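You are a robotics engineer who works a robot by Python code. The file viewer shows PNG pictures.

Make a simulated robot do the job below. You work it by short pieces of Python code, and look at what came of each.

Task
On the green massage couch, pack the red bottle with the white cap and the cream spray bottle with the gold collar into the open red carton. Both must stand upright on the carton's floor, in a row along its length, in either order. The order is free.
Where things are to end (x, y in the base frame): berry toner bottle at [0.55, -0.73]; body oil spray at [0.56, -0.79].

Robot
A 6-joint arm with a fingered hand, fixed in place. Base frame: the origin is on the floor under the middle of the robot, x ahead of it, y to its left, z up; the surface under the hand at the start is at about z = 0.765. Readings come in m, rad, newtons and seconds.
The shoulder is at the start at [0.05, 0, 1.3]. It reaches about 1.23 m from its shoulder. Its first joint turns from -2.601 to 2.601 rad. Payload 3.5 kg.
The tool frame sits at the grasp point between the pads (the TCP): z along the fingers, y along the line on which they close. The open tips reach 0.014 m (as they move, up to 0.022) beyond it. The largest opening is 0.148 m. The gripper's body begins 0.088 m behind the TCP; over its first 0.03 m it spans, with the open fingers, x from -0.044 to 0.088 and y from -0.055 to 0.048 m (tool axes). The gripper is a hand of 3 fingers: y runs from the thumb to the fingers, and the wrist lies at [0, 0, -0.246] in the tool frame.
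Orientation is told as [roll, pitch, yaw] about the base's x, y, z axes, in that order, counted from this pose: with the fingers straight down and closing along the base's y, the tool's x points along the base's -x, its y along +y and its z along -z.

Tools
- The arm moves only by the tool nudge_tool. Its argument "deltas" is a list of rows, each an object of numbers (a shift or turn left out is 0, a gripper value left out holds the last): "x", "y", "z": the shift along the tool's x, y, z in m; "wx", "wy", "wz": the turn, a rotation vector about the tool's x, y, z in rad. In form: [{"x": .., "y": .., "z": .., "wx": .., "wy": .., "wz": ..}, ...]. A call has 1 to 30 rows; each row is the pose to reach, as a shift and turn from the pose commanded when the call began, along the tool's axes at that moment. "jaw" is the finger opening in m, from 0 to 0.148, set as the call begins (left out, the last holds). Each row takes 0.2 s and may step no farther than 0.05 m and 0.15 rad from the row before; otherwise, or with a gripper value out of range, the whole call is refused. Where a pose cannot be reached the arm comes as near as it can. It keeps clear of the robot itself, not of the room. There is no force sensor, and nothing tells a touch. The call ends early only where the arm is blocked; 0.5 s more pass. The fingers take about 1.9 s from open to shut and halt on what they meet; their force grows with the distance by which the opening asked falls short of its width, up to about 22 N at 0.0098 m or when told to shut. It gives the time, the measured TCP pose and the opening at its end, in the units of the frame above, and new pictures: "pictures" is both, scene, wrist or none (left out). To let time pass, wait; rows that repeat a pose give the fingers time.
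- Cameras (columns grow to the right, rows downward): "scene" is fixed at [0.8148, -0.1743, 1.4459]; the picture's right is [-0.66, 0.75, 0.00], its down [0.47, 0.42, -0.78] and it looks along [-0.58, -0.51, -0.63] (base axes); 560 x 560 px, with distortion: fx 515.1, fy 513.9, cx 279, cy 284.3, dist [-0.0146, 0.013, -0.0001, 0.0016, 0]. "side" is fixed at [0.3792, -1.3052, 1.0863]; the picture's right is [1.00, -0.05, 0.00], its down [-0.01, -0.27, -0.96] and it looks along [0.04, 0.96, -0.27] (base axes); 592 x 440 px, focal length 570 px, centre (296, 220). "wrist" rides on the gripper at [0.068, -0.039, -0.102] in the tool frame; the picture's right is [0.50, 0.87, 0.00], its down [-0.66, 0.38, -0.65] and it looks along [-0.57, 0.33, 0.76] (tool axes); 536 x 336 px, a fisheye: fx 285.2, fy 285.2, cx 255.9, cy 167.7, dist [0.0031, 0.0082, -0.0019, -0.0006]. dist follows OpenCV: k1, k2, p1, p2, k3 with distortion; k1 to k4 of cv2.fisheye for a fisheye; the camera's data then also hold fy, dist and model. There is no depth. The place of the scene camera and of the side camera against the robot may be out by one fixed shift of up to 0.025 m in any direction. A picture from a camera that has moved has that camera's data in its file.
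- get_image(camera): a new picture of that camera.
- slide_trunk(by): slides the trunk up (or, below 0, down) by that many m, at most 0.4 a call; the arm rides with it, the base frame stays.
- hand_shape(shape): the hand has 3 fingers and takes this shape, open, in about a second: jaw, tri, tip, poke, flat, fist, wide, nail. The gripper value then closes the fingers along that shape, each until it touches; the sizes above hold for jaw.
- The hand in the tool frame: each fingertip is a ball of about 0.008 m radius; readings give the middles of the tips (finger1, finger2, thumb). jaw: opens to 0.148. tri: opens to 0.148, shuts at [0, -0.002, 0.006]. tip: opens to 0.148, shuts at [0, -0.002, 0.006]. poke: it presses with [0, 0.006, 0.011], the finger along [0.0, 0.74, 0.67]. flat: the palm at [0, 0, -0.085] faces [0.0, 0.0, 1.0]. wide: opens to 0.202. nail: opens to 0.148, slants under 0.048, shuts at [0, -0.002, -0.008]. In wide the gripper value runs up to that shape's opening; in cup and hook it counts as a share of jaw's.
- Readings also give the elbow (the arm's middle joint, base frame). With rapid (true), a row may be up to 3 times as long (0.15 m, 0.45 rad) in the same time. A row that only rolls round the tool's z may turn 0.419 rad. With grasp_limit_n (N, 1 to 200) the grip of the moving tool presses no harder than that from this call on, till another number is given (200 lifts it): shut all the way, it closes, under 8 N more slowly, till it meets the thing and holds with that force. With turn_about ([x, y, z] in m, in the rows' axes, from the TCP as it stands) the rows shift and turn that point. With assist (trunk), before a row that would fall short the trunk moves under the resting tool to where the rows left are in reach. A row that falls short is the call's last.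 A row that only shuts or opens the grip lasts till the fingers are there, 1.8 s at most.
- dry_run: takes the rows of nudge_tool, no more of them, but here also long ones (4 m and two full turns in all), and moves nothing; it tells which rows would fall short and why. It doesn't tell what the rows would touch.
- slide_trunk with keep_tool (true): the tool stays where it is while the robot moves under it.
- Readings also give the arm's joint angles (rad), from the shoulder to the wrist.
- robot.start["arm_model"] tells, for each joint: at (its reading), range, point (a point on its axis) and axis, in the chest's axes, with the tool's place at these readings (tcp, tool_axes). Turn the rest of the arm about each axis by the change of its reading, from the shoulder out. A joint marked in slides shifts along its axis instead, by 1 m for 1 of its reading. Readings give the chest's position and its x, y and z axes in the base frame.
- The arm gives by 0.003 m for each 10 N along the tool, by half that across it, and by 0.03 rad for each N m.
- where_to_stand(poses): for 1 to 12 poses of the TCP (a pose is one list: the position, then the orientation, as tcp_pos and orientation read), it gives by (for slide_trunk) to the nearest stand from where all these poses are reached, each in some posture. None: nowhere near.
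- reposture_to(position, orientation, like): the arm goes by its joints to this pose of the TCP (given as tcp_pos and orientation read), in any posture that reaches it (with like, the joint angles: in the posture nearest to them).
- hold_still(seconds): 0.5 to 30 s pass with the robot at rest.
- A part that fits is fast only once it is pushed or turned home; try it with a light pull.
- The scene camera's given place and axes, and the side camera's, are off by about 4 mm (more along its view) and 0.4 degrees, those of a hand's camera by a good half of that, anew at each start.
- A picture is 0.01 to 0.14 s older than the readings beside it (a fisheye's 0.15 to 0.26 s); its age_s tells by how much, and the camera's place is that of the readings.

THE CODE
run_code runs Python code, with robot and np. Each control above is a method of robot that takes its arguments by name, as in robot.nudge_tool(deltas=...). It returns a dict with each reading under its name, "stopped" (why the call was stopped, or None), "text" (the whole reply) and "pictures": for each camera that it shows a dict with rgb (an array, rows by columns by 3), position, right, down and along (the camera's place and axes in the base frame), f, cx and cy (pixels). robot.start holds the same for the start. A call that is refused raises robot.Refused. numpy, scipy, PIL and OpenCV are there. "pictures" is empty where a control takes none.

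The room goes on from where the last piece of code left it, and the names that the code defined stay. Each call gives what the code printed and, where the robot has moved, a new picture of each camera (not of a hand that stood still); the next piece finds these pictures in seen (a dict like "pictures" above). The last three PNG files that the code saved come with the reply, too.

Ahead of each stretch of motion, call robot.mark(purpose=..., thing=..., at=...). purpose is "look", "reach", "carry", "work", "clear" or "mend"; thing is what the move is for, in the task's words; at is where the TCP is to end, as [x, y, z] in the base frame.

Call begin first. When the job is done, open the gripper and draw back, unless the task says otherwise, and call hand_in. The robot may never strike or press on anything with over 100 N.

Request:
begin()

```text
The code runs in /workdir/runs/start0.
time: 0.0
tcp_pos: [0.2138, -0.6593, 1.0541]
orientation: [0.0, 0.0, -0.001]
gripper_width: 0.1481
shape: jaw
fingertips: [[0.0713, 0.0412, 0.0062], [-0.0714, 0.0406, 0.0056], [0.0, -0.0817, 0.0059]]
joint angles: [1.328, 0.0, 0.119, 0.119, 0.0, -1.571, -2.899]
elbow: [0.1906, -0.5617, 1.2991]
trunk travel left (down, up): [-0.815, 0.155]
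chest position: [0.0005, 0.0001, 1.2992]
chest axes: [[1.0, 0.0, 0.0001], [0.0, 1.0, 0.0001], [-0.0001, -0.0001, 1.0]]
at 0 s; pictures: scene, wrist, side
```

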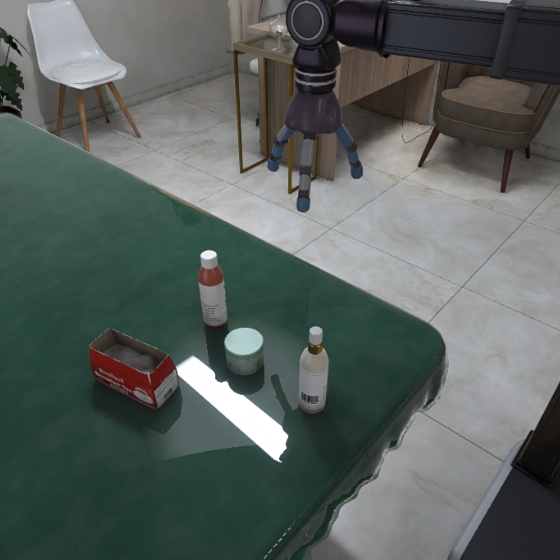

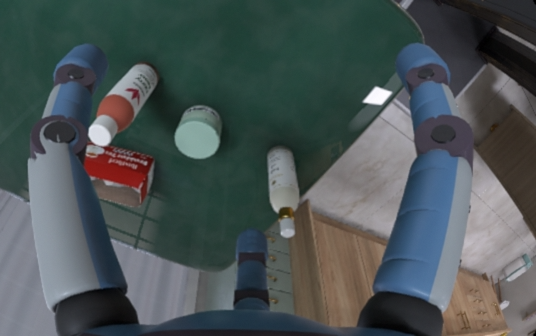

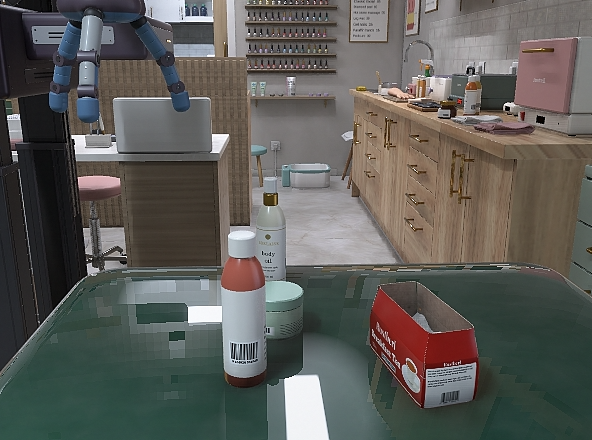

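```python
import pprint
s=robot.start
for k,v in s.items():
    if k!='pictures':
        print(k, ':', v)
for c,p in s['pictures'].items():
    print(c,{k:v for k,v in p.items() if k!='rgb'})
from PIL import Image
P=s['pictures']
Image.fromarray(P['scene']['rgb']).crop((70,230,350,450)).resize((1400,1100),Image.BICUBIC).save('a.png')
Image.fromarray(P['side']['rgb']).crop((200,160,500,430)).resize((1350,1215),Image.BICUBIC).save('b.png')
Image.fromarray(P['wrist']['rgb']).crop((50,40,330,260)).resize((1400,1100),Image.BICUBIC).save('c.png')
```

```text
stopped : None
text : time: 0.0
tcp_pos: [0.2138, -0.6593, 1.0541]
orientation: [0.0, 0.0, -0.001]
gripper_width: 0.1481
shape: jaw
fingertips: [[0.0713, 0.0412, 0.0062], [-0.0714, 0.0406, 0.0056], [0.0, -0.0817, 0.0059]]
joint angles: [1.328, 0.0, 0.119, 0.119, 0.0, -1.571, -2.899]
elbow: [0.1906, -0.5617, 1.2991]
trunk travel left (down, up): [-0.815, 0.155]
chest position: [0.0005, 0.0001, 1.2992]
chest axes: [[1.0, 0.0, 0.0001], [0.0, 1.0, 0.0001], [-0.0001, -0.0001, 1.0]]
time : 0.0
tcp_pos : [0.2138, -0.6593, 1.0541]
orientation : [0.0, 0.0, -0.001]
gripper_width : 0.1481
shape : jaw
fingertips : [[0.0713, 0.0412, 0.0062], [-0.0714, 0.0406, 0.0056], [0.0, -0.0817, 0.0059]]
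joint angles : [1.328, 0.0, 0.119, 0.119, 0.0, -1.571, -2.899]
elbow : [0.1906, -0.5617, 1.2991]
trunk travel left (down, up) : [-0.815, 0.155]
chest position : [0.0005, 0.0001, 1.2992]
chest axes : [[1.0, 0.0, 0.0001], [0.0, 1.0, 0.0001], [-0.0001, -0.0001, 1.0]]
arm_model : {'at': [1.32785, 0.0, 0.11956, 0.11956, -0.00017, -1.5708, -2.89864], 'range': [[-2.56563, 2.56563], [0.0, 0.0], [0.0, 0.27925], [0.0, 0.27925], [-2.86234, 2.86234], [-2.00713, 2.00713], [-3.00197, 3.00197]], 'point': [[0.0501, 0.0001, -0.1099], [0.0501, 0.0001, 0.0001], [0.1558, -0.4266, 0.0001], [0.1894, -0.562, 0.0001], [0.1894, -0.562, 0.0001], [0.2135, -0.659, 0.0001], [0.2135, -0.6591, -0.0649]], 'axis': [[-0.0001, -0.0001, -1.0], [0.0, 0.0, 0.0], [0.2406, -0.9706, 0.0], [0.2406, -0.9706, 0.0], [0.2406, -0.9706, 0.0], [-0.9706, -0.2406, 0.0002], [-0.0002, -0.0001, -1.0]], 'slides': [False, False, True, True, False, False, False], 'tcp': [0.2134, -0.6591, -0.2456], 'tool_axes': [[-1.0, 0.0, 0.0002], [0.0, 1.0, -0.0001], [-0.0002, -0.0001, -1.0]]}
scene {'position': array([ 0.8148, -0.1743,  1.4459]), 'right': array([-0.6592,  0.7519,  0.    ]), 'down': array([ 0.4748,  0.4162, -0.7755]), 'along': array([-0.5831, -0.5112, -0.6314]), 'f': 515.1, 'cx': 279.0, 'cy': 284.3, 'fy': 513.9, 'dist': array([-0.0146,  0.013 , -0.0001,  0.0016,  0.    ]), 'model': 'radial', 'age_s': 0.029}
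wrist {'position': array([ 0.146 , -0.699 ,  1.1558]), 'right': array([-5.006e-01,  8.657e-01, -1.000e-04]), 'down': array([0.6552, 0.379 , 0.6535]), 'along': array([ 0.5658,  0.327 , -0.7569]), 'f': 285.2, 'cx': 255.9, 'cy': 167.7, 'fy': 285.2, 'dist': array([ 0.0031,  0.0082, -0.0019, -0.0006]), 'model': 'fisheye', 'age_s': 0.218}
side {'position': array([ 0.3792, -1.3052,  1.0863]), 'right': array([ 0.9989, -0.0464,  0.    ]), 'down': array([-0.0124, -0.2671, -0.9636]), 'along': array([ 0.0447,  0.9626, -0.2674]), 'f': 570.3, 'cx': 296.0, 'cy': 220.0, 'age_s': 0.036}
at 0 s; pictures: a.png, b.png, c.png
```

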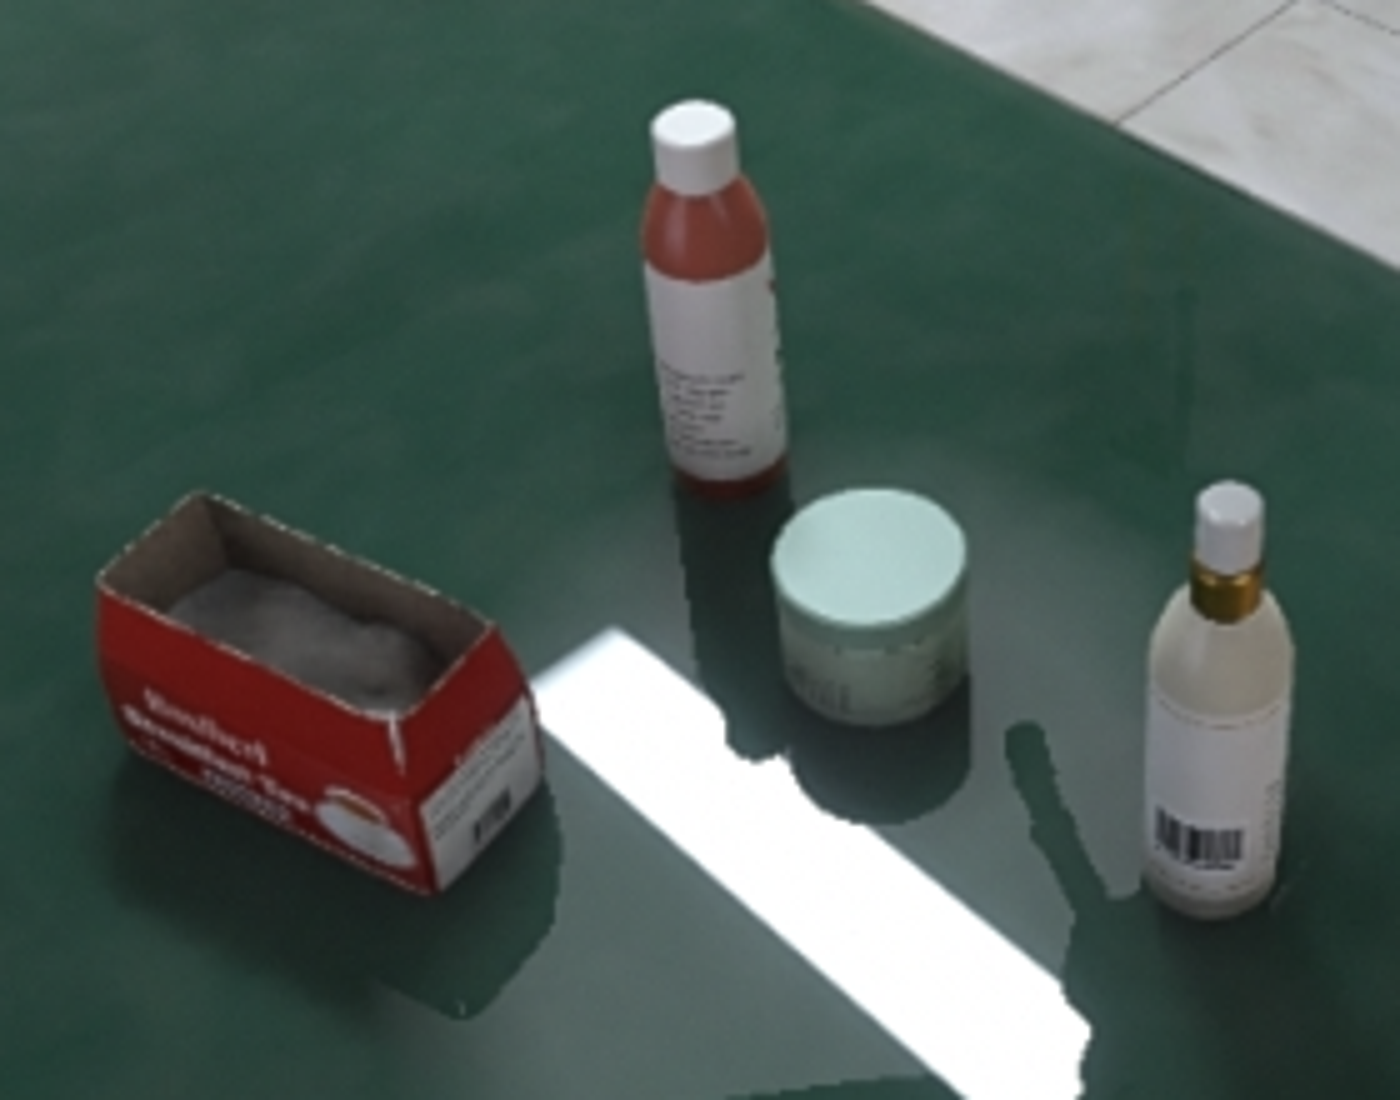

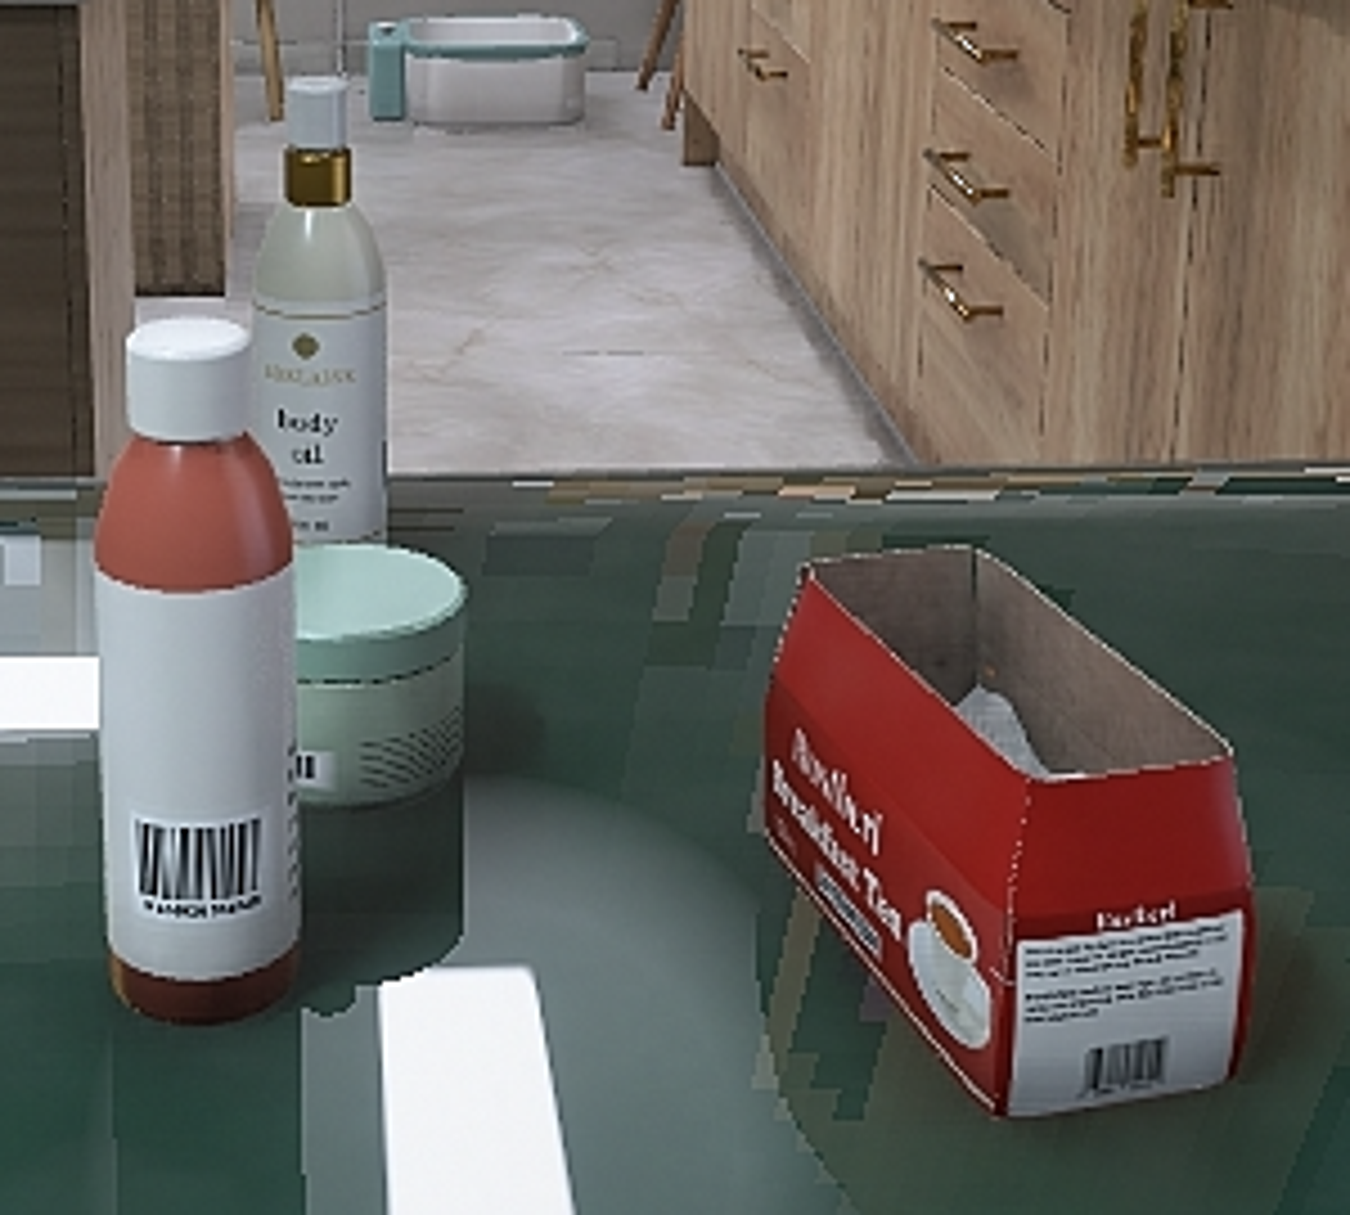

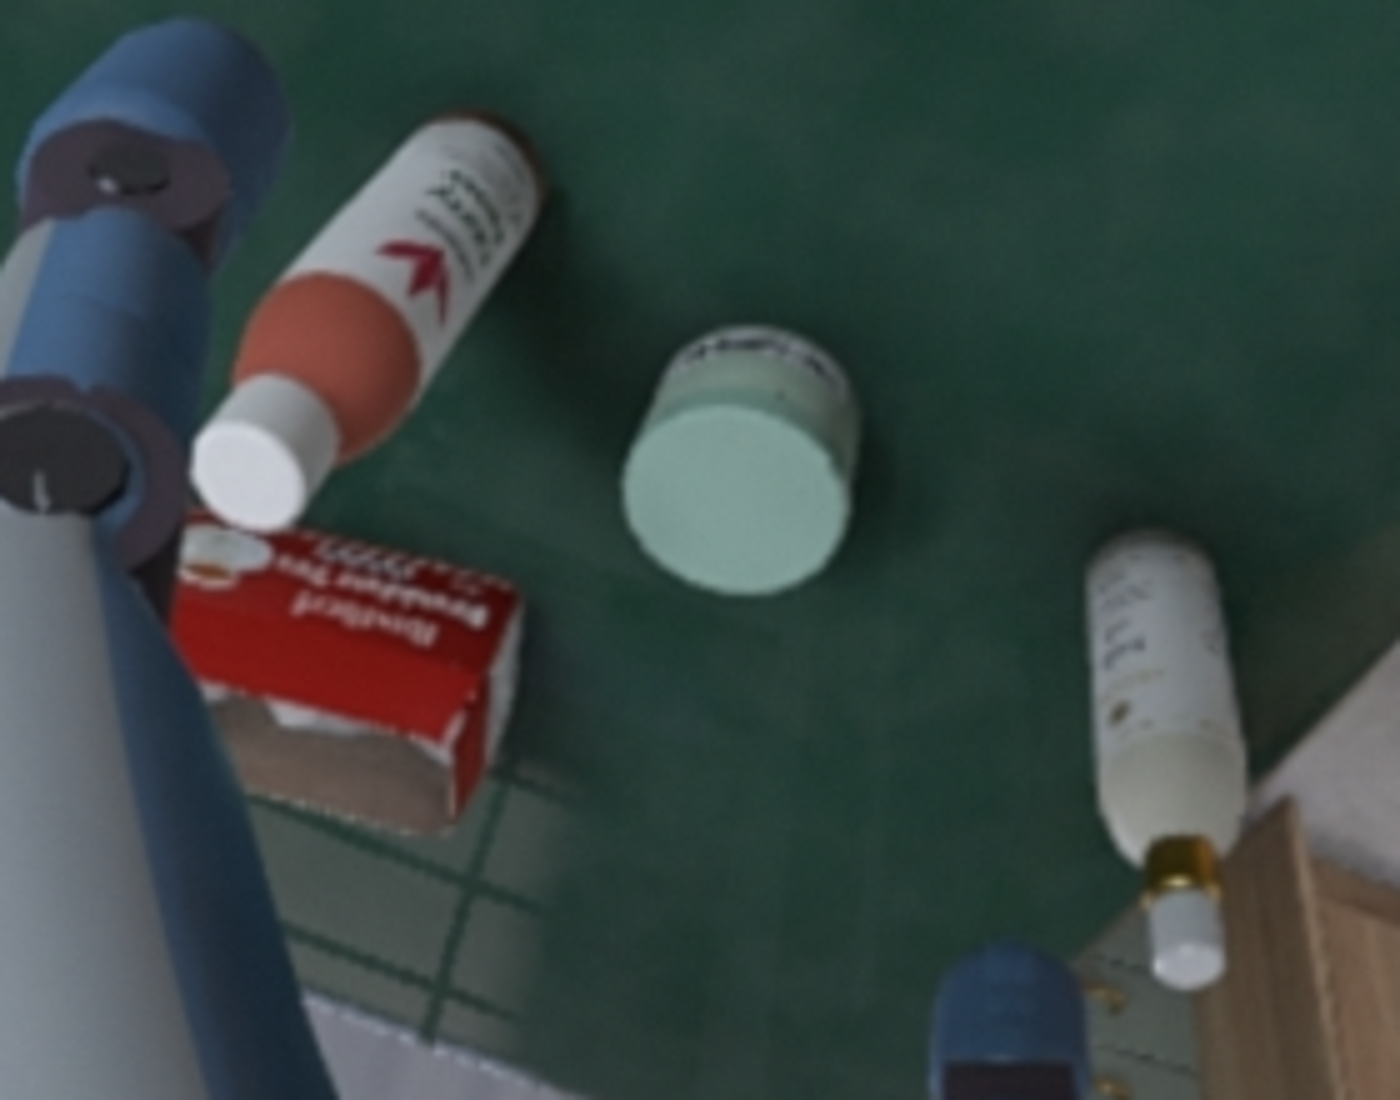

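```python
import cv2
from scipy.spatial.transform import Rotation as Rot
from scipy.optimize import least_squares
from PIL import ImageDraw
def Rcam(c): return np.array([c['right'],c['down'],c['along']])
def proj(c,p,shift=np.zeros(3)):
    p=np.atleast_2d(np.array(p,float))
    q=(p-np.array(c['position'])-shift)@Rcam(c).T
    fx=c['f'];fy=c.get('fy',fx)
    x=q[:,0]/q[:,2];y=q[:,1]/q[:,2]
    m=c.get('model')
    if m=='fisheye':
        r=np.hypot(q[:,0],q[:,1]);th=np.arctan2(r,q[:,2]);k=c['dist']
        td=th*(1+k[0]*th**2+k[1]*th**4+k[2]*th**6+k[3]*th**8)
        x=td*q[:,0]/np.maximum(r,1e-12);y=td*q[:,1]/np.maximum(r,1e-12)
    elif m=='radial':
        k1,k2,p1,p2,k3=c['dist'];r2=x*x+y*y
        f=1+k1*r2+k2*r2**2+k3*r2**3
        x,y=x*f+2*p1*x*y+p2*(r2+2*x*x), y*f+p1*(r2+2*y*y)+2*p2*x*y
    return np.c_[fx*x+c['cx'],fy*y+c['cy']]
def ray(c,u,v):
    K=np.array([[c['f'],0,c['cx']],[0,c.get('fy',c['f']),c['cy']],[0,0,1]])
    pt=np.array([[[u,v]]],float)
    m=c.get('model')
    if m=='fisheye': n=cv2.fisheye.undistortPoints(pt,K,np.array(c['dist'],float))[0,0]
    elif m=='radial': n=cv2.undistortPoints(pt,K,np.array(c['dist'],float))[0,0]
    else: n=[(u-c['cx'])/c['f'],(v-c['cy'])/c['f']]
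    d=np.array([n[0],n[1],1])@Rcam(c)
    return d/np.linalg.norm(d)
def onz(c,u,v,z,shift=np.zeros(3)):
    d=ray(c,u,v);o=np.array(c['position'])+shift
    return o+d*(z-o[2])/d[2]
def tri(obs):
    A=np.zeros((3,3));b=np.zeros(3)
    for o,d in obs:
        M=np.eye(3)-np.outer(d,d);A+=M;b+=M@o
    p=np.linalg.solve(A,b)
    return p,[float(np.linalg.norm(np.cross(p-o,d))) for o,d in obs]
R0=np.diag([-1.,1,-1])
def Rtool(ori): return Rot.from_euler('xyz',ori).as_matrix()@R0
def zoom(c,box,k,name,pts=None,lines=None,gain=1.0):
    a=c['rgb'] if isinstance(c,dict) else c
    if gain!=1: a=(255*(a/255.)**(1/gain)).astype(np.uint8)
    im=Image.fromarray(a).crop(box).resize(((box[2]-box[0])*k,(box[3]-box[1])*k),Image.BICUBIC)
    d=ImageDraw.Draw(im)
    T=lambda p:((p[0]+.5-box[0])*k,(p[1]+.5-box[1])*k)
    if pts is not None:
        for p in pts:
            x,y=T(p);d.ellipse((x-3,y-3,x+3,y+3),outline=(255,255,0))
    if lines is not None:
        for L in lines: d.line([T(p) for p in L],fill=(0,255,255),width=1)
    im.save(name)
tips=np.array(s['tcp_pos'])+np.array(s['fingertips'])@Rtool(s['orientation']).T
print(tips)
for n in P: print(n,proj(P[n],tips))
zoom(P['scene'],(250,90,390,230),8,'a.png',proj(P['scene'],tips))
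zoom(P['side'],(30,0,210,140),7,'b.png',proj(P['side'],tips))
zoom(P['wrist'],(0,0,536,336),3,'c.png',proj(P['wrist'],tips))
```

```text
[[ 0.14254124 -0.61802872  1.0479    ]
 [ 0.28524056 -0.61877142  1.0485    ]
 [ 0.2137183  -0.74099996  1.0482    ]]
scene [[343.85472511 169.05239027]
 [288.7644068  200.57523054]
 [261.80107506 161.68585812]]
wrist [[419.98486771  71.56222331]
 [255.54250296 244.6892941 ]
 [ 94.5059178   71.51483275]]
side [[ 64.58587058  96.12863129]
 [188.46403999  95.31259779]
 [ 95.95925049 103.06209477]]
at 0 s; pictures: a.png, b.png, c.png
```

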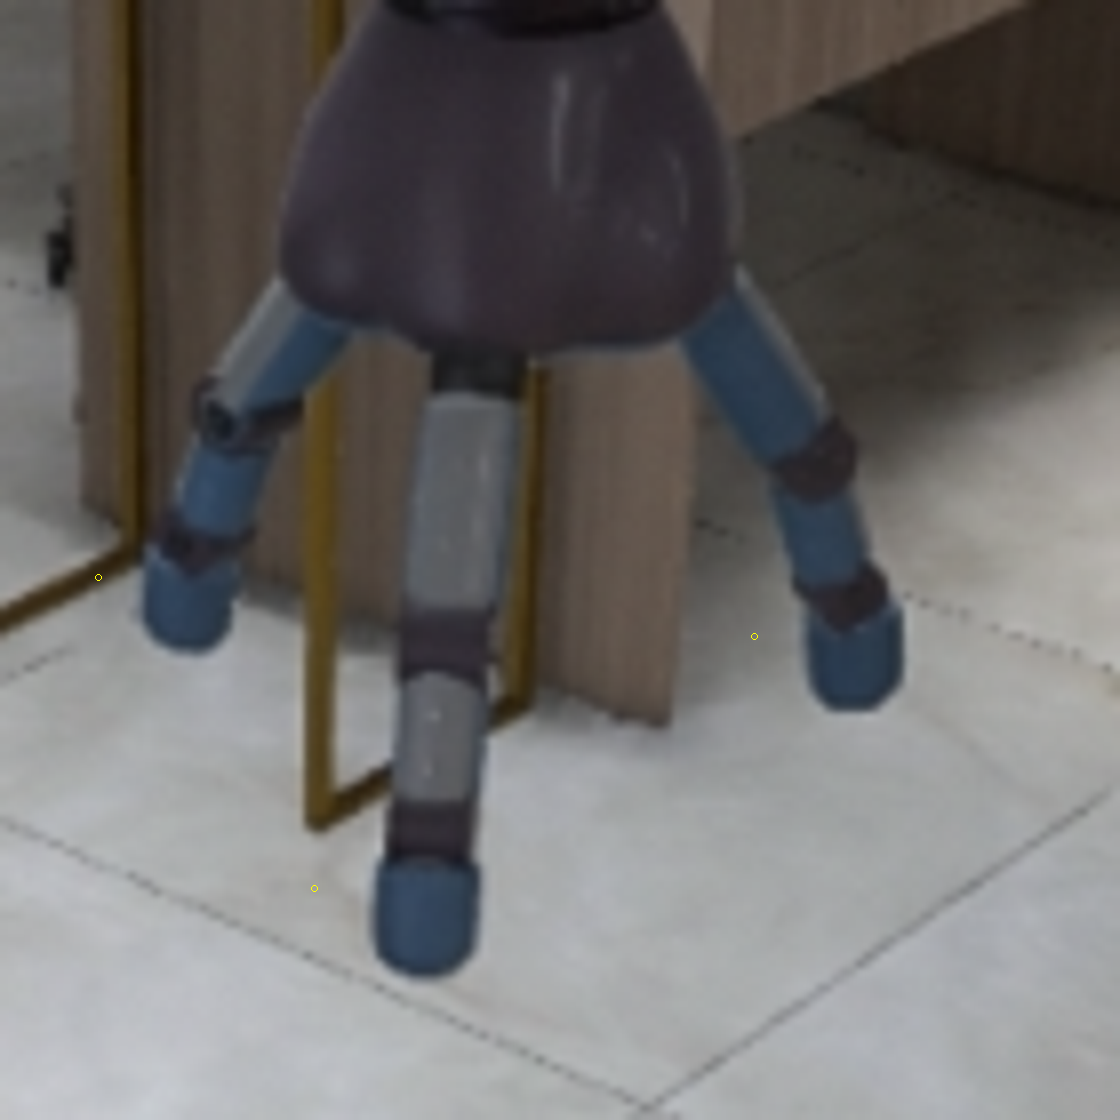

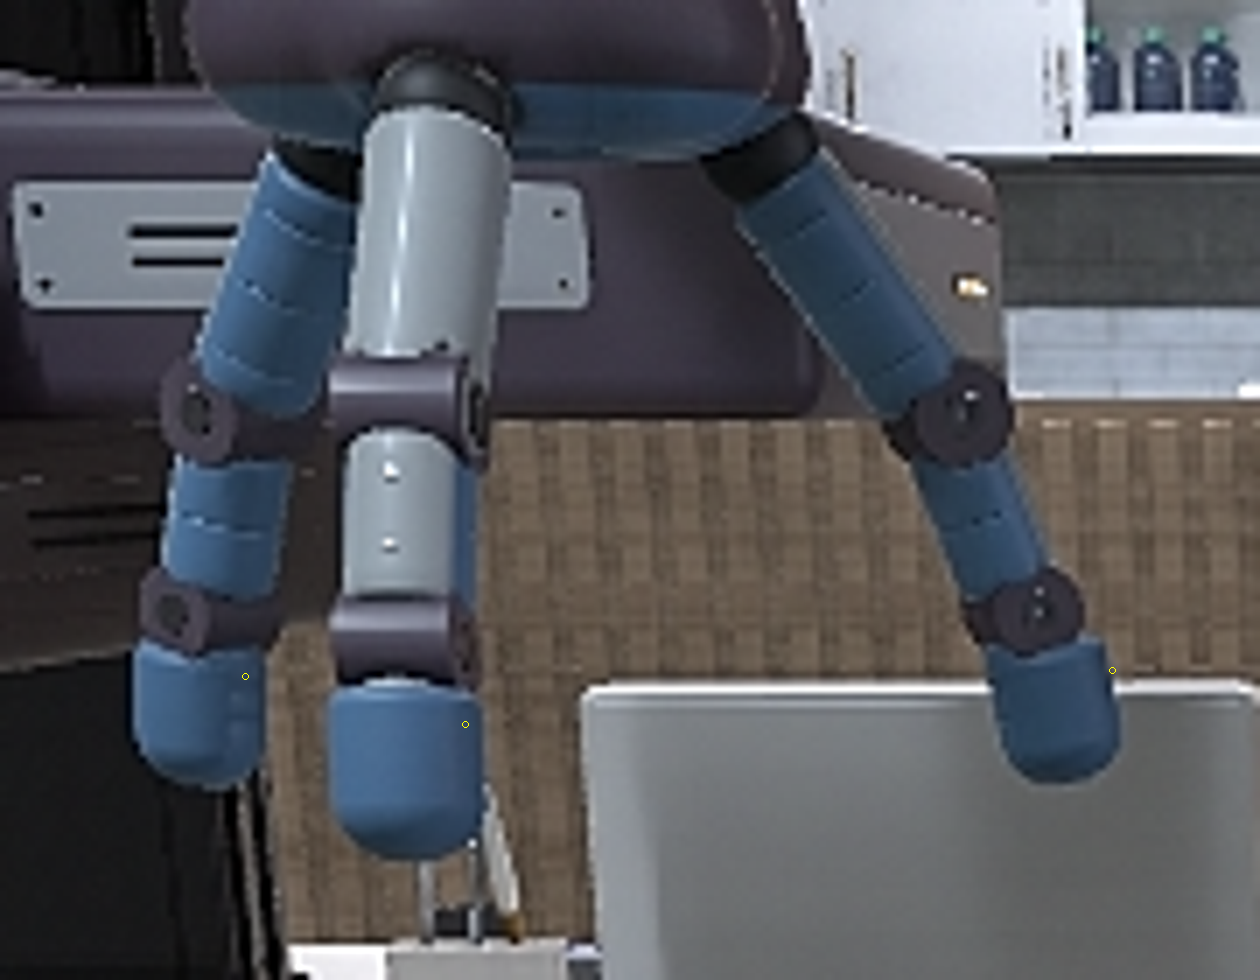

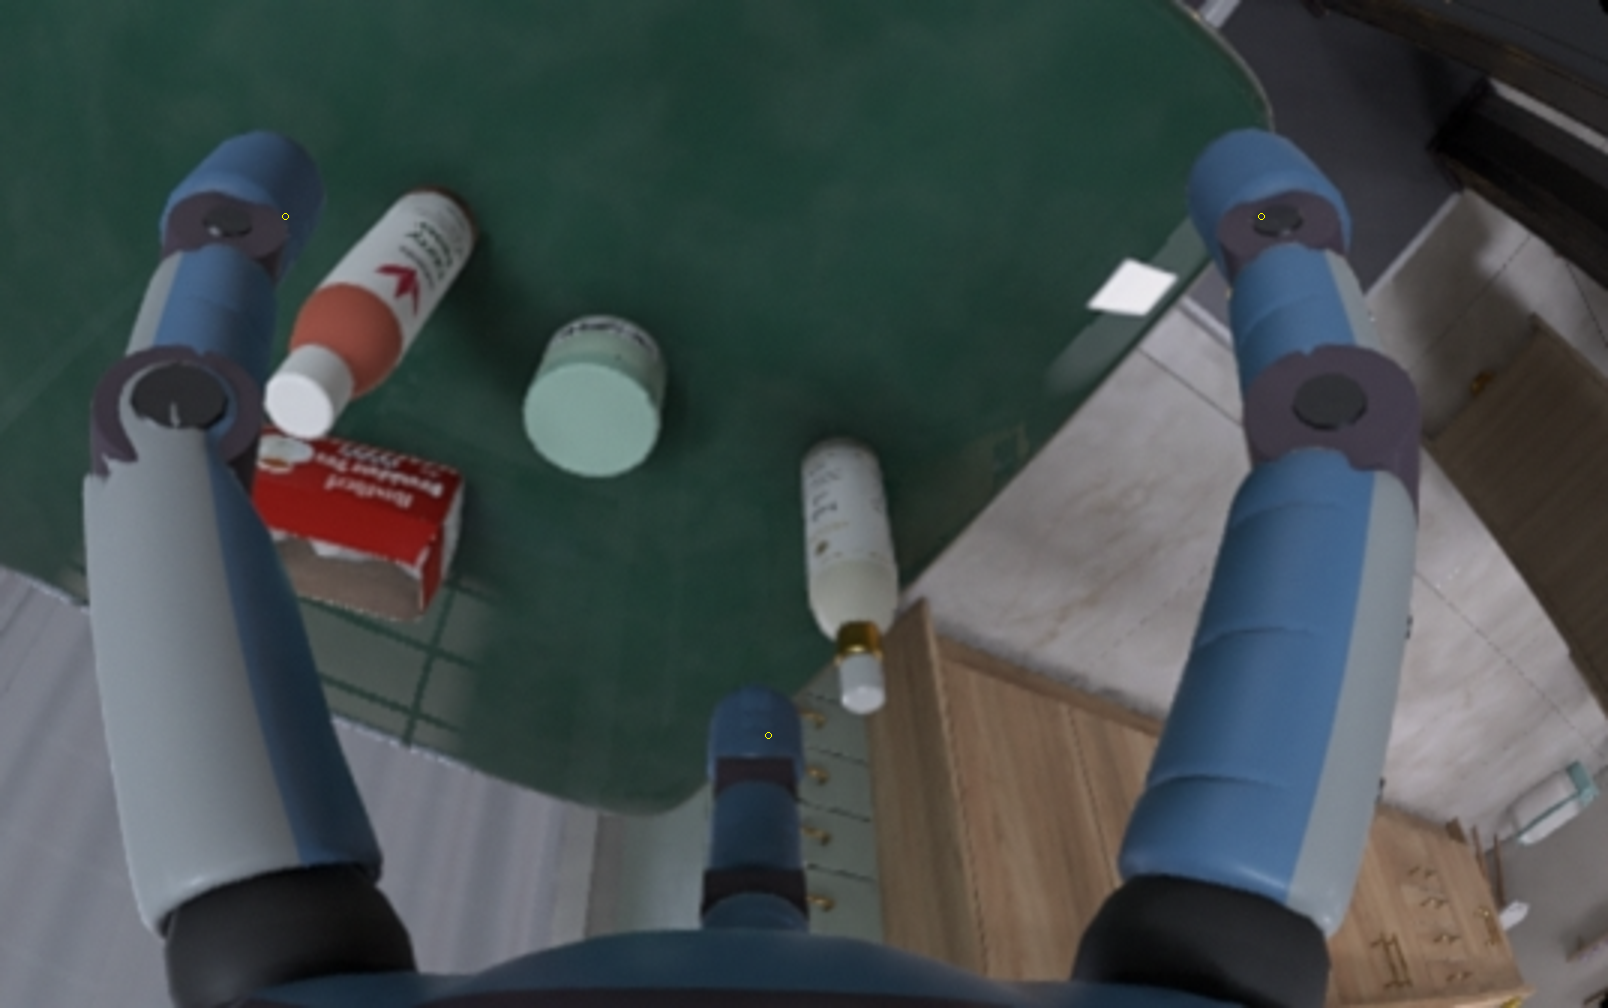

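```python
def px(box,k,x,y): return (box[0]+x/k-.5, box[1]+y/k-.5)
sc=lambda x,y:px((70,230),5,x,y); sd=lambda x,y:px((200,160),4.5,x,y); wr=lambda x,y:px((50,40),5,x,y)
obs=[ # (cam key, pic, point name, uv, sigma)
('scene',P['scene'],'red',sc(693,124),.5),('scene',P['scene'],'spray',sc(1230,500),.5),('scene',P['scene'],'jar',sc(869,557),.5),
('scene',P['scene'],'A',sc(200,492),.7),('scene',P['scene'],'B',sc(99,580),.7),('scene',P['scene'],'C',sc(396,718),.7),('scene',P['scene'],'D',sc(494,624),.7),
('side',P['side'],'red',sd(189,337),.5),('side',P['side'],'spray',sd(317,84),.5),('side',P['side'],'jar',sd(362,592),1.5),
('side',P['side'],'A',sd(1031,780),.7),('side',P['side'],'B',sd(1232,757),.7),('side',P['side'],'C',sd(972,547),.7),('side',P['side'],'D',sd(806,567),.7),
('wrist',P['wrist'],'red',wr(248,475),.5),('wrist',P['wrist'],'spray',wr(1188,965),.5),('wrist',P['wrist'],'jar',wr(736,500),.5),
('wrist',P['wrist'],'D',wr(450,745),1.),('wrist',P['wrist'],'C',wr(450,833),1.),
]
known=[('scene',P['scene'],tips[0],(356.4,173.0),1),('scene',P['scene'],tips[1],(302.5,205.75),1),('scene',P['scene'],tips[2],(273.0,166.0),1),
('side',P['side'],tips[0],(58.1,104.5),1.2),('side',P['side'],tips[1],(180.9,104.1),1.2),('side',P['side'],tips[2],(87.5,113.5),1.2)]
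def corr(key,c,cal):
    c=dict(c);Rm=Rcam(c)
    t,w=cal[key]
    c['position']=np.array(c['position'])+(t@Rm)+(cal['shift'] if key!='wrist' else 0)
    Rn=Rot.from_rotvec(w).as_matrix()@Rm
    c['right'],c['down'],c['along']=Rn
    return c
def bundle(obs,known):
    names=sorted({o[2] for o in obs})
    x0=[np.zeros(21)]
    for n in names:
        x0.append(tri([(np.array(o[1]['position']),ray(o[1],*o[3])) for o in obs if o[2]==n])[0])
    x0=np.concatenate(x0)
    def un(x):
        cal={'shift':x[:3],'scene':(x[3:6],x[6:9]),'side':(x[9:12],x[12:15]),'wrist':(x[15:18],x[18:21])}
        return cal,{n:x[21+3*i:24+3*i] for i,n in enumerate(names)}
    def f(x):
        cal,pts=un(x);r=[]
        for k,c,n,uv,sg in obs: r+=list((proj(corr(k,c,cal),pts[n])[0]-uv)/sg)
        for k,c,p,uv,sg in known: r+=list((proj(corr(k,c,cal),p)[0]-uv)/sg)
        r+=list(x[:3]/.015)
        for k,m in(('scene',1),('side',1),('wrist',.6)):
            r+=list(cal[k][0]/(np.array([.0025,.0025,.005])*m))+list(cal[k][1]/(.005*m))
        return np.array(r)
    R=least_squares(f,x0,x_scale=.01)
    cov=np.linalg.inv(R.jac.T@R.jac);sdv=np.sqrt(np.diag(cov))
    cal,pts=un(R.x)
    return cal,pts,R,un(sdv)[1]
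np.set_printoptions(precision=4,suppress=True,linewidth=150)
cal,pts,R,sdv=bundle(obs,known)
print(cal)
for n in pts: print(n,pts[n],sdv[n])
print(R.fun.round(1))
print('centre',np.mean([pts[n] for n in 'ABCD'],0))
for a,b in ('AB','BC','CD','DA'): print(a,b,np.linalg.norm(pts[a]-pts[b]),np.degrees(np.arctan2(*(pts[b]-pts[a])[[1,0]])))
```

```text
{'shift': array([ 0.0125, -0.0164,  0.0094]), 'scene': (array([-0.0011,  0.0002,  0.003 ]), array([ 0.0012,  0.0004, -0.0036])), 'side': (array([-0.0001, -0.001 ,  0.0018]), array([ 0.0002,  0.0009, -0.0039])), 'wrist': (array([ 0.0017,  0.0017, -0.0001]), array([ 0.0028, -0.0023,  0.0013]))}
A [ 0.5419 -0.8259  0.844 ] [0.002  0.0023 0.0018]
B [ 0.5886 -0.8164  0.8436] [0.0022 0.0023 0.0018]
C [ 0.5619 -0.6937  0.8447] [0.002  0.0019 0.0017]
D [ 0.5161 -0.703   0.8439] [0.0018 0.0018 0.0016]
jar [ 0.3978 -0.6517  0.8173] [0.0014 0.0014 0.0016]
red [ 0.3615 -0.7652  0.928 ] [0.0011 0.0014 0.0011]
spray [ 0.3912 -0.5058  0.9336] [0.0012 0.0015 0.0012]
[-0.4  0.2 -0.6 -0.1 -0.2  0.4  0.7 -0.3  0.1 -0.   0.2  0.2 -0.2 -0.1 -0.3 -0.1  0.1  0.1 -2.   0.4  0.4  0.1  0.   0.  -0.1 -0.   0.  -0.1  0.1
  0.1  0.6 -0.  -0.2  0.6  0.4 -0.2 -0.5  0.1 -0.1  0.1  0.3 -0.5  1.1 -0.1  0.8  0.3 -0.7 -0.5  0.8 -0.3  0.8 -1.1  0.6 -0.4  0.1  0.6  0.2  0.1
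 -0.7 -0.  -0.4  0.4  0.   0.2 -0.8  1.1  1.1 -0.   0.9 -0.8  0.4]
centre [ 0.5521 -0.7597  0.844 ]
A B 0.04770971168145376 11.446639587068606
B C 0.12562922039997804 102.28101977581764
C D 0.046776180525912904 -168.42453585606813
D A 0.12550903064070212 -78.14653342957774
at 0 s; pictures: none, as the robot has not moved
```

```python
C={k:corr(k,P[k],cal) for k in P}
def circ(cx,cy,z,r,n=60):
    a=np.linspace(0,2*np.pi,n);return np.c_[cx+r*np.cos(a),cy+r*np.sin(a),np.full(n,z)]
def prof(c,ctr,uv):
    d=ray(c,*uv);o=c['position'];h=d[:2]/np.linalg.norm(d[:2])
    t=(ctr[:2]-o[:2])@h/np.linalg.norm(d[:2]);p=o+t*d
    return p[2],h[0]*(ctr[1]-o[1])-h[1]*(ctr[0]-o[0])
for nm,LL in (('red',[(127,345),(250,345),(128,420),(248,420),(104,490),(283,490),(96,545),(294,545),(98,600),(296,600),(103,800),(299,800),(107,960),(301,960)]),
             ('spray',[(287,100),(347,100),(284,170),(352,170),(260,250),(378,250),(253,300),(386,300),(388,500)])):
    for q in LL: print(nm,q,np.round(prof(C['side'],pts[nm],sd(*q)),4))
# carton bottom corners
for nm,o in (('Bb',[('scene',sc(135,752)),('side',sd(1236,1083))]),('Cb',[('scene',sc(437,894))]),('Ab',[('side',sd(1001,1116))]),('Db',[('scene',sc(543,775)),('side',sd(766,828)),('wrist',wr(515,582))])):
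    print(nm,[onz(C[k],*uv,0.765) for k,uv in o], tri([(C[k]['position'],ray(C[k],*uv)) for k,uv in o]) if len(o)>1 else '')
for k,box,kk,fn in(('scene',(180,240,340,425),7,'a.png'),('side',(210,165,310,395),6,'b.png')):
    L=[]
    for nm,r in(('red',.0225),('spray',.022)):
        for z in (0.765,0.80,0.85,0.865): L.append(proj(C[k],circ(*pts[nm][:2],z,r)))
    zoom(C[k],box,kk,fn,lines=L,gain=1.4)
zoom(C['scene'],(80,320,190,415),12,'c.png',gain=1.7)
def rows_to(cur_p,cur_R,poses):
    out=[]
    for p,Rm in poses:
        d=cur_R.T@(np.array(p)-cur_p);w=Rot.from_matrix(cur_R.T@Rm).as_rotvec()
        out.append(dict(x=float(d[0]),y=float(d[1]),z=float(d[2]),wx=float(w[0]),wy=float(w[1]),wz=float(w[2])))
    return out
Y=np.radians(-108)
rr=rows_to(np.array(s['tcp_pos']),Rtool(s['orientation']),[([.3615,-.7652,1.054],Rtool([0,0,Y])),([.3615,-.7652,1.0],Rtool([0,0,Y])),([.3615,-.7652,.95],Rtool([0,0,Y])),([.3615,-.7652,.865],Rtool([0,0,Y])),([.546,-.73,.97],Rtool([0,0,Y]))])
print(robot.dry_run(deltas=rr)['text'])
print(robot.where_to_stand(poses=[[.3615,-.7652,.865,0,0,Y],[.546,-.73,.97,0,0,Y]])['text'])
```

```text
red (127, 345) [ 0.9267 -0.0138]
red (250, 345) [0.9257 0.0138]
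red (128, 420) [ 0.9089 -0.0142]
red (248, 420) [0.9079 0.0129]
red (104, 490) [ 0.8925 -0.0202]
red (283, 490) [0.8908 0.0205]
red (96, 545) [ 0.8793 -0.0225]
red (294, 545) [0.8773 0.0228]
red (98, 600) [ 0.8657 -0.0226]
red (296, 600) [0.8636 0.023 ]
red (103, 800) [ 0.8151 -0.0234]
red (299, 800) [0.8125 0.0228]
red (107, 960) [ 0.7729 -0.0241]
red (301, 960) [0.7699 0.0225]
spray (287, 100) [ 0.9285 -0.0098]
spray (347, 100) [0.9283 0.0095]
spray (284, 170) [ 0.9054 -0.0112]
spray (352, 170) [0.9051 0.0108]
spray (260, 250) [ 0.8787 -0.0196]
spray (378, 250) [0.8781 0.019 ]
spray (253, 300) [ 0.8618 -0.0223]
spray (386, 300) [0.861  0.0215]
spray (388, 500) [0.7908 0.0216]
Bb [array([ 0.5964, -0.8154,  0.765 ]), array([ 0.5944, -0.8205,  0.765 ])] (array([ 0.5957, -0.8173,  0.7629]), [2.1548614506766457e-05, 2.154861450690603e-05])
Cb [array([ 0.5655, -0.6888,  0.765 ])] 
Ab [array([ 0.5383, -0.8303,  0.765 ])] 
Db [array([ 0.5101, -0.701 ,  0.765 ]), array([ 0.5094, -0.6951,  0.765 ]), array([ 0.5108, -0.7041,  0.765 ])] (array([ 0.5092, -0.7019,  0.7668]), [0.0020775971908436035, 0.0019062768379857792, 0.002118897386174107])
would fall short: row 2, 3, 4, 5 (row 2: the arm can't take that pose from this posture; short by 0.053 m and 0.0 rad; no clear posture reaches the last pose from here; with assist the robot looks for a place from which the rows are in reach)
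fingertips at the last pose, as now bent (base frame): [[0.607, -0.675, 0.964], [0.563, -0.81, 0.964], [0.468, -0.704, 0.964]]
by: None
at 0 s; pictures: scene, wrist, side, a.png, b.png, c.png
```

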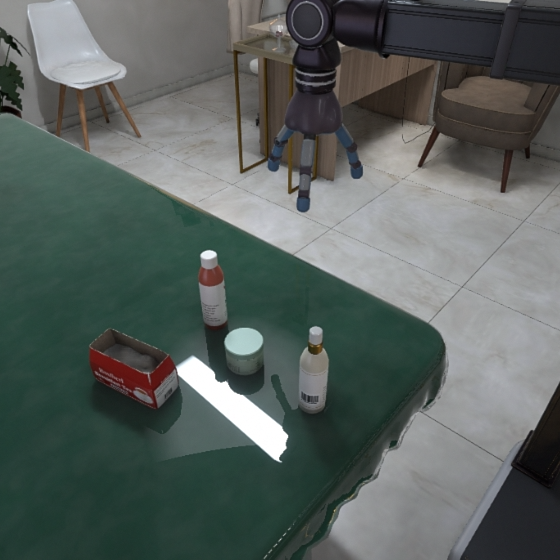

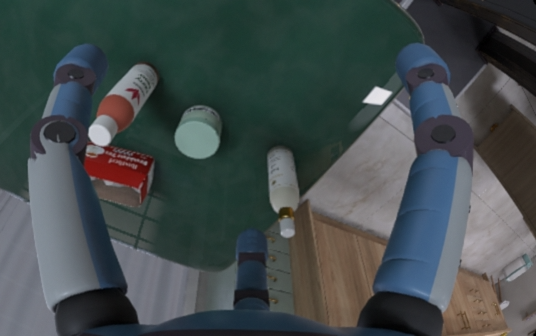

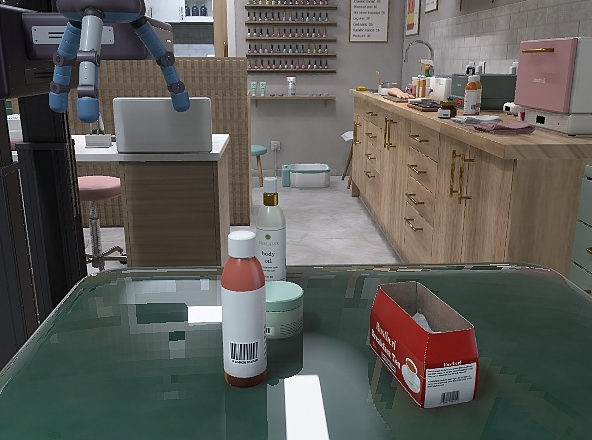

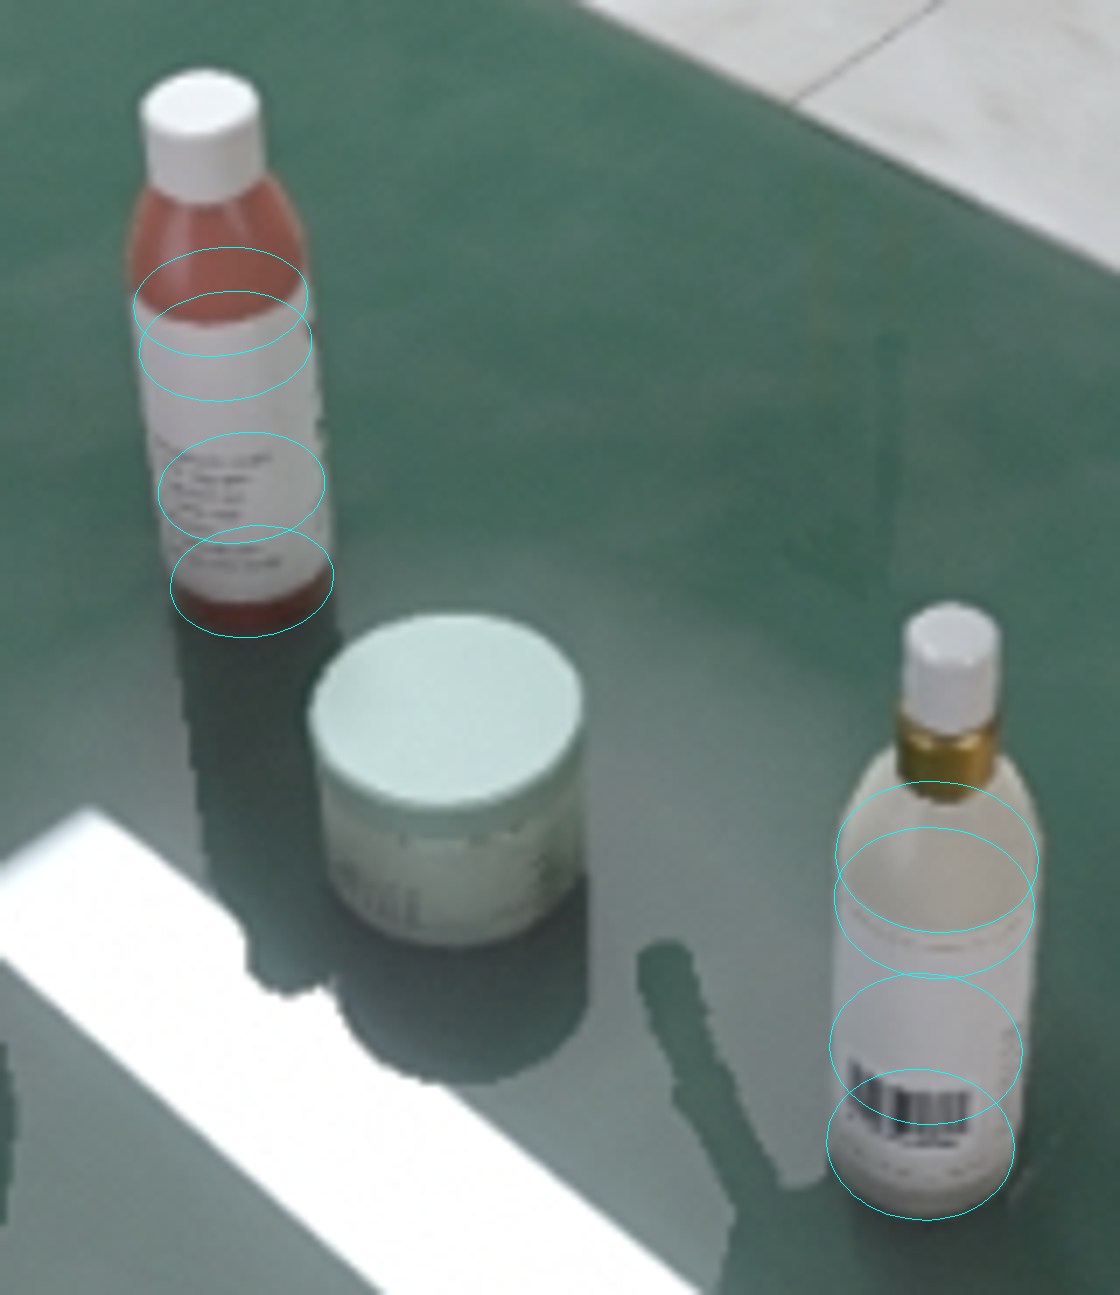

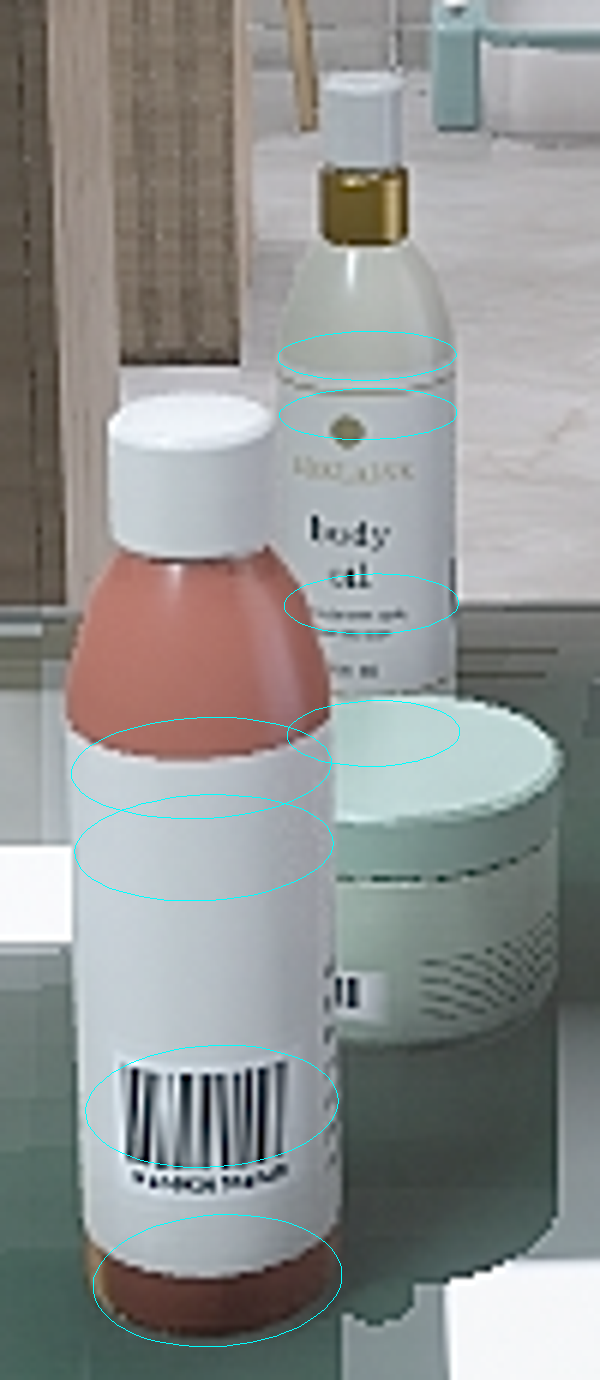

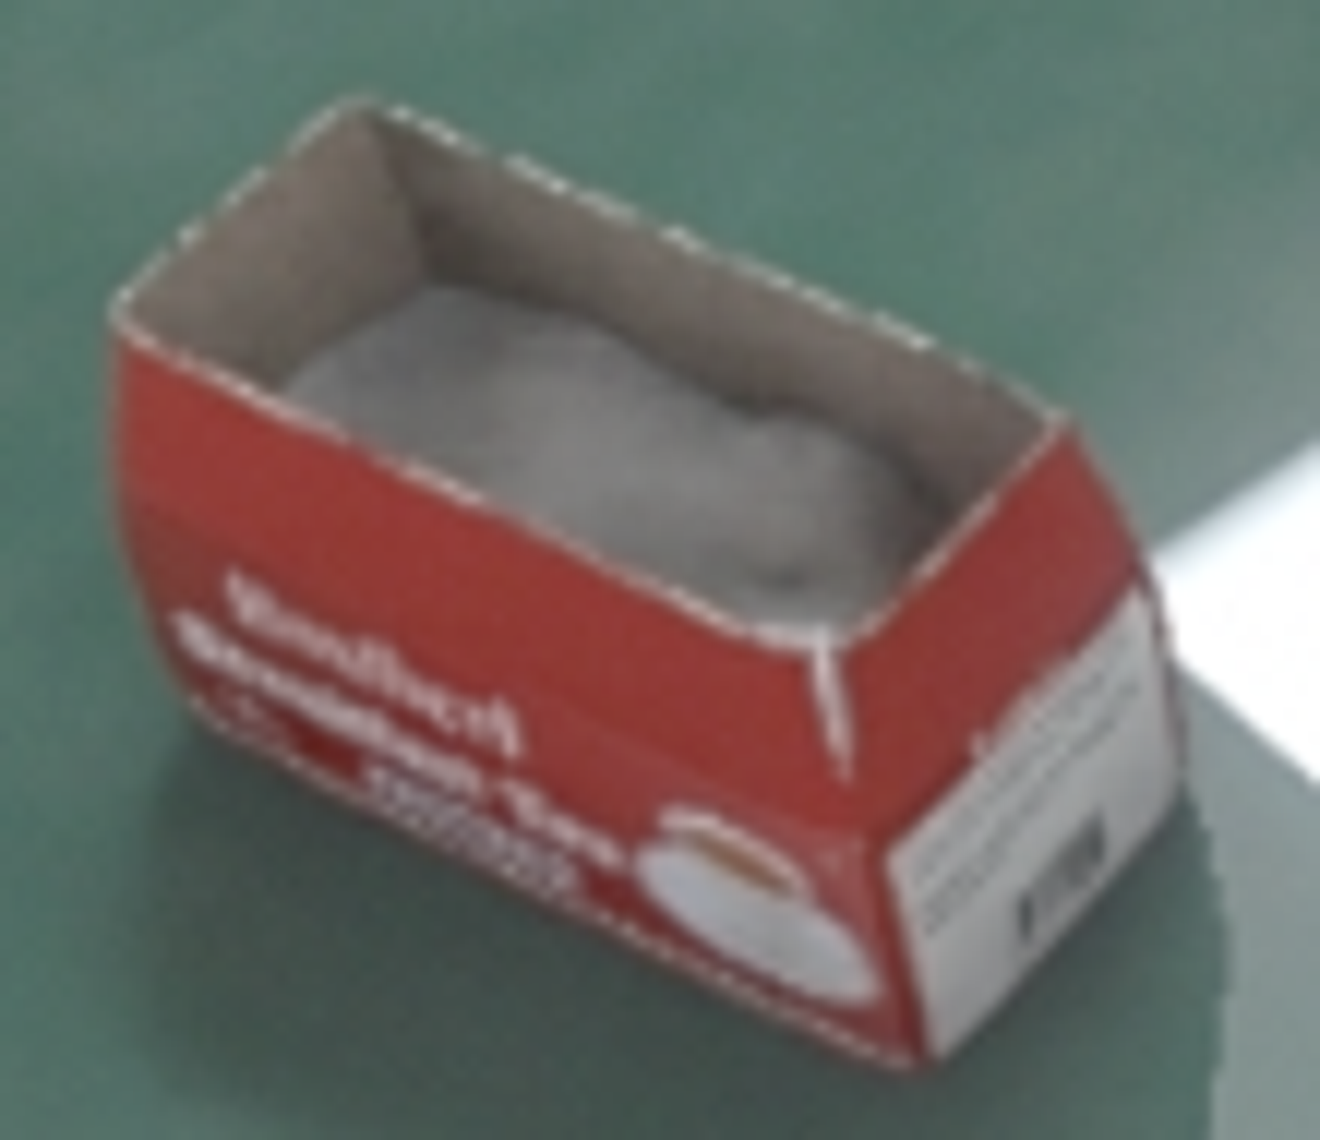

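```python
cmd={'p':np.array(s['tcp_pos'],float),'R':Rtool(s['orientation'])}
def ease(t): return 0.5-0.5*np.cos(np.pi*t)
def show(r):
    print({k:r[k] for k in ('stopped','time','tcp_pos','orientation','gripper_width','fingertips','joint angles') if k in r})
def glide(p,Rn=None,n=None,vmax=0.035,**kw):
    p=np.array(p,float);Rn=cmd['R'] if Rn is None else Rn
    w=Rot.from_matrix(cmd['R'].T@Rn).as_rotvec();d=p-cmd['p']
    if n is None: n=int(max(1,np.ceil(np.linalg.norm(d)*1.57/vmax),np.ceil(np.linalg.norm(w)*1.57/0.147)))
    poses=[(cmd['p']+d*ease((i+1)/n),cmd['R']@Rot.from_rotvec(w*ease((i+1)/n)).as_matrix()) for i in range(n)]
    r=robot.nudge_tool(deltas=rows_to(cmd['p'],cmd['R'],poses),**kw)
    cmd['p']=p;cmd['R']=Rn;show(r);return r
def lift(by):
    r=robot.slide_trunk(by=float(by));cmd['p']=cmd['p']+[0,0,by];show(r);return r
RY=Rtool([0,0,Y])
robot.mark(purpose='reach',thing='red bottle with the white cap',at=[.3613,-.7652,.876])
r=glide([.3613,-.7652,cmd['p'][2]],RY,jaw=0.09)
r1=r
```

```text
{'stopped': None, 'time': 4.7, 'tcp_pos': [0.3613, -0.7637, 1.0535], 'orientation': [-0.001, 0.001, -1.885], 'gripper_width': 0.0901, 'fingertips': [[0.046, 0.026, 0.0065], [-0.0456, 0.0262, 0.006], [0.0, -0.0531, 0.0063]], 'joint angles': [1.183, 0.0, 0.194, 0.194, -0.002, -1.573, -0.869]}
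at 5 s; pictures: scene, wrist, side
```

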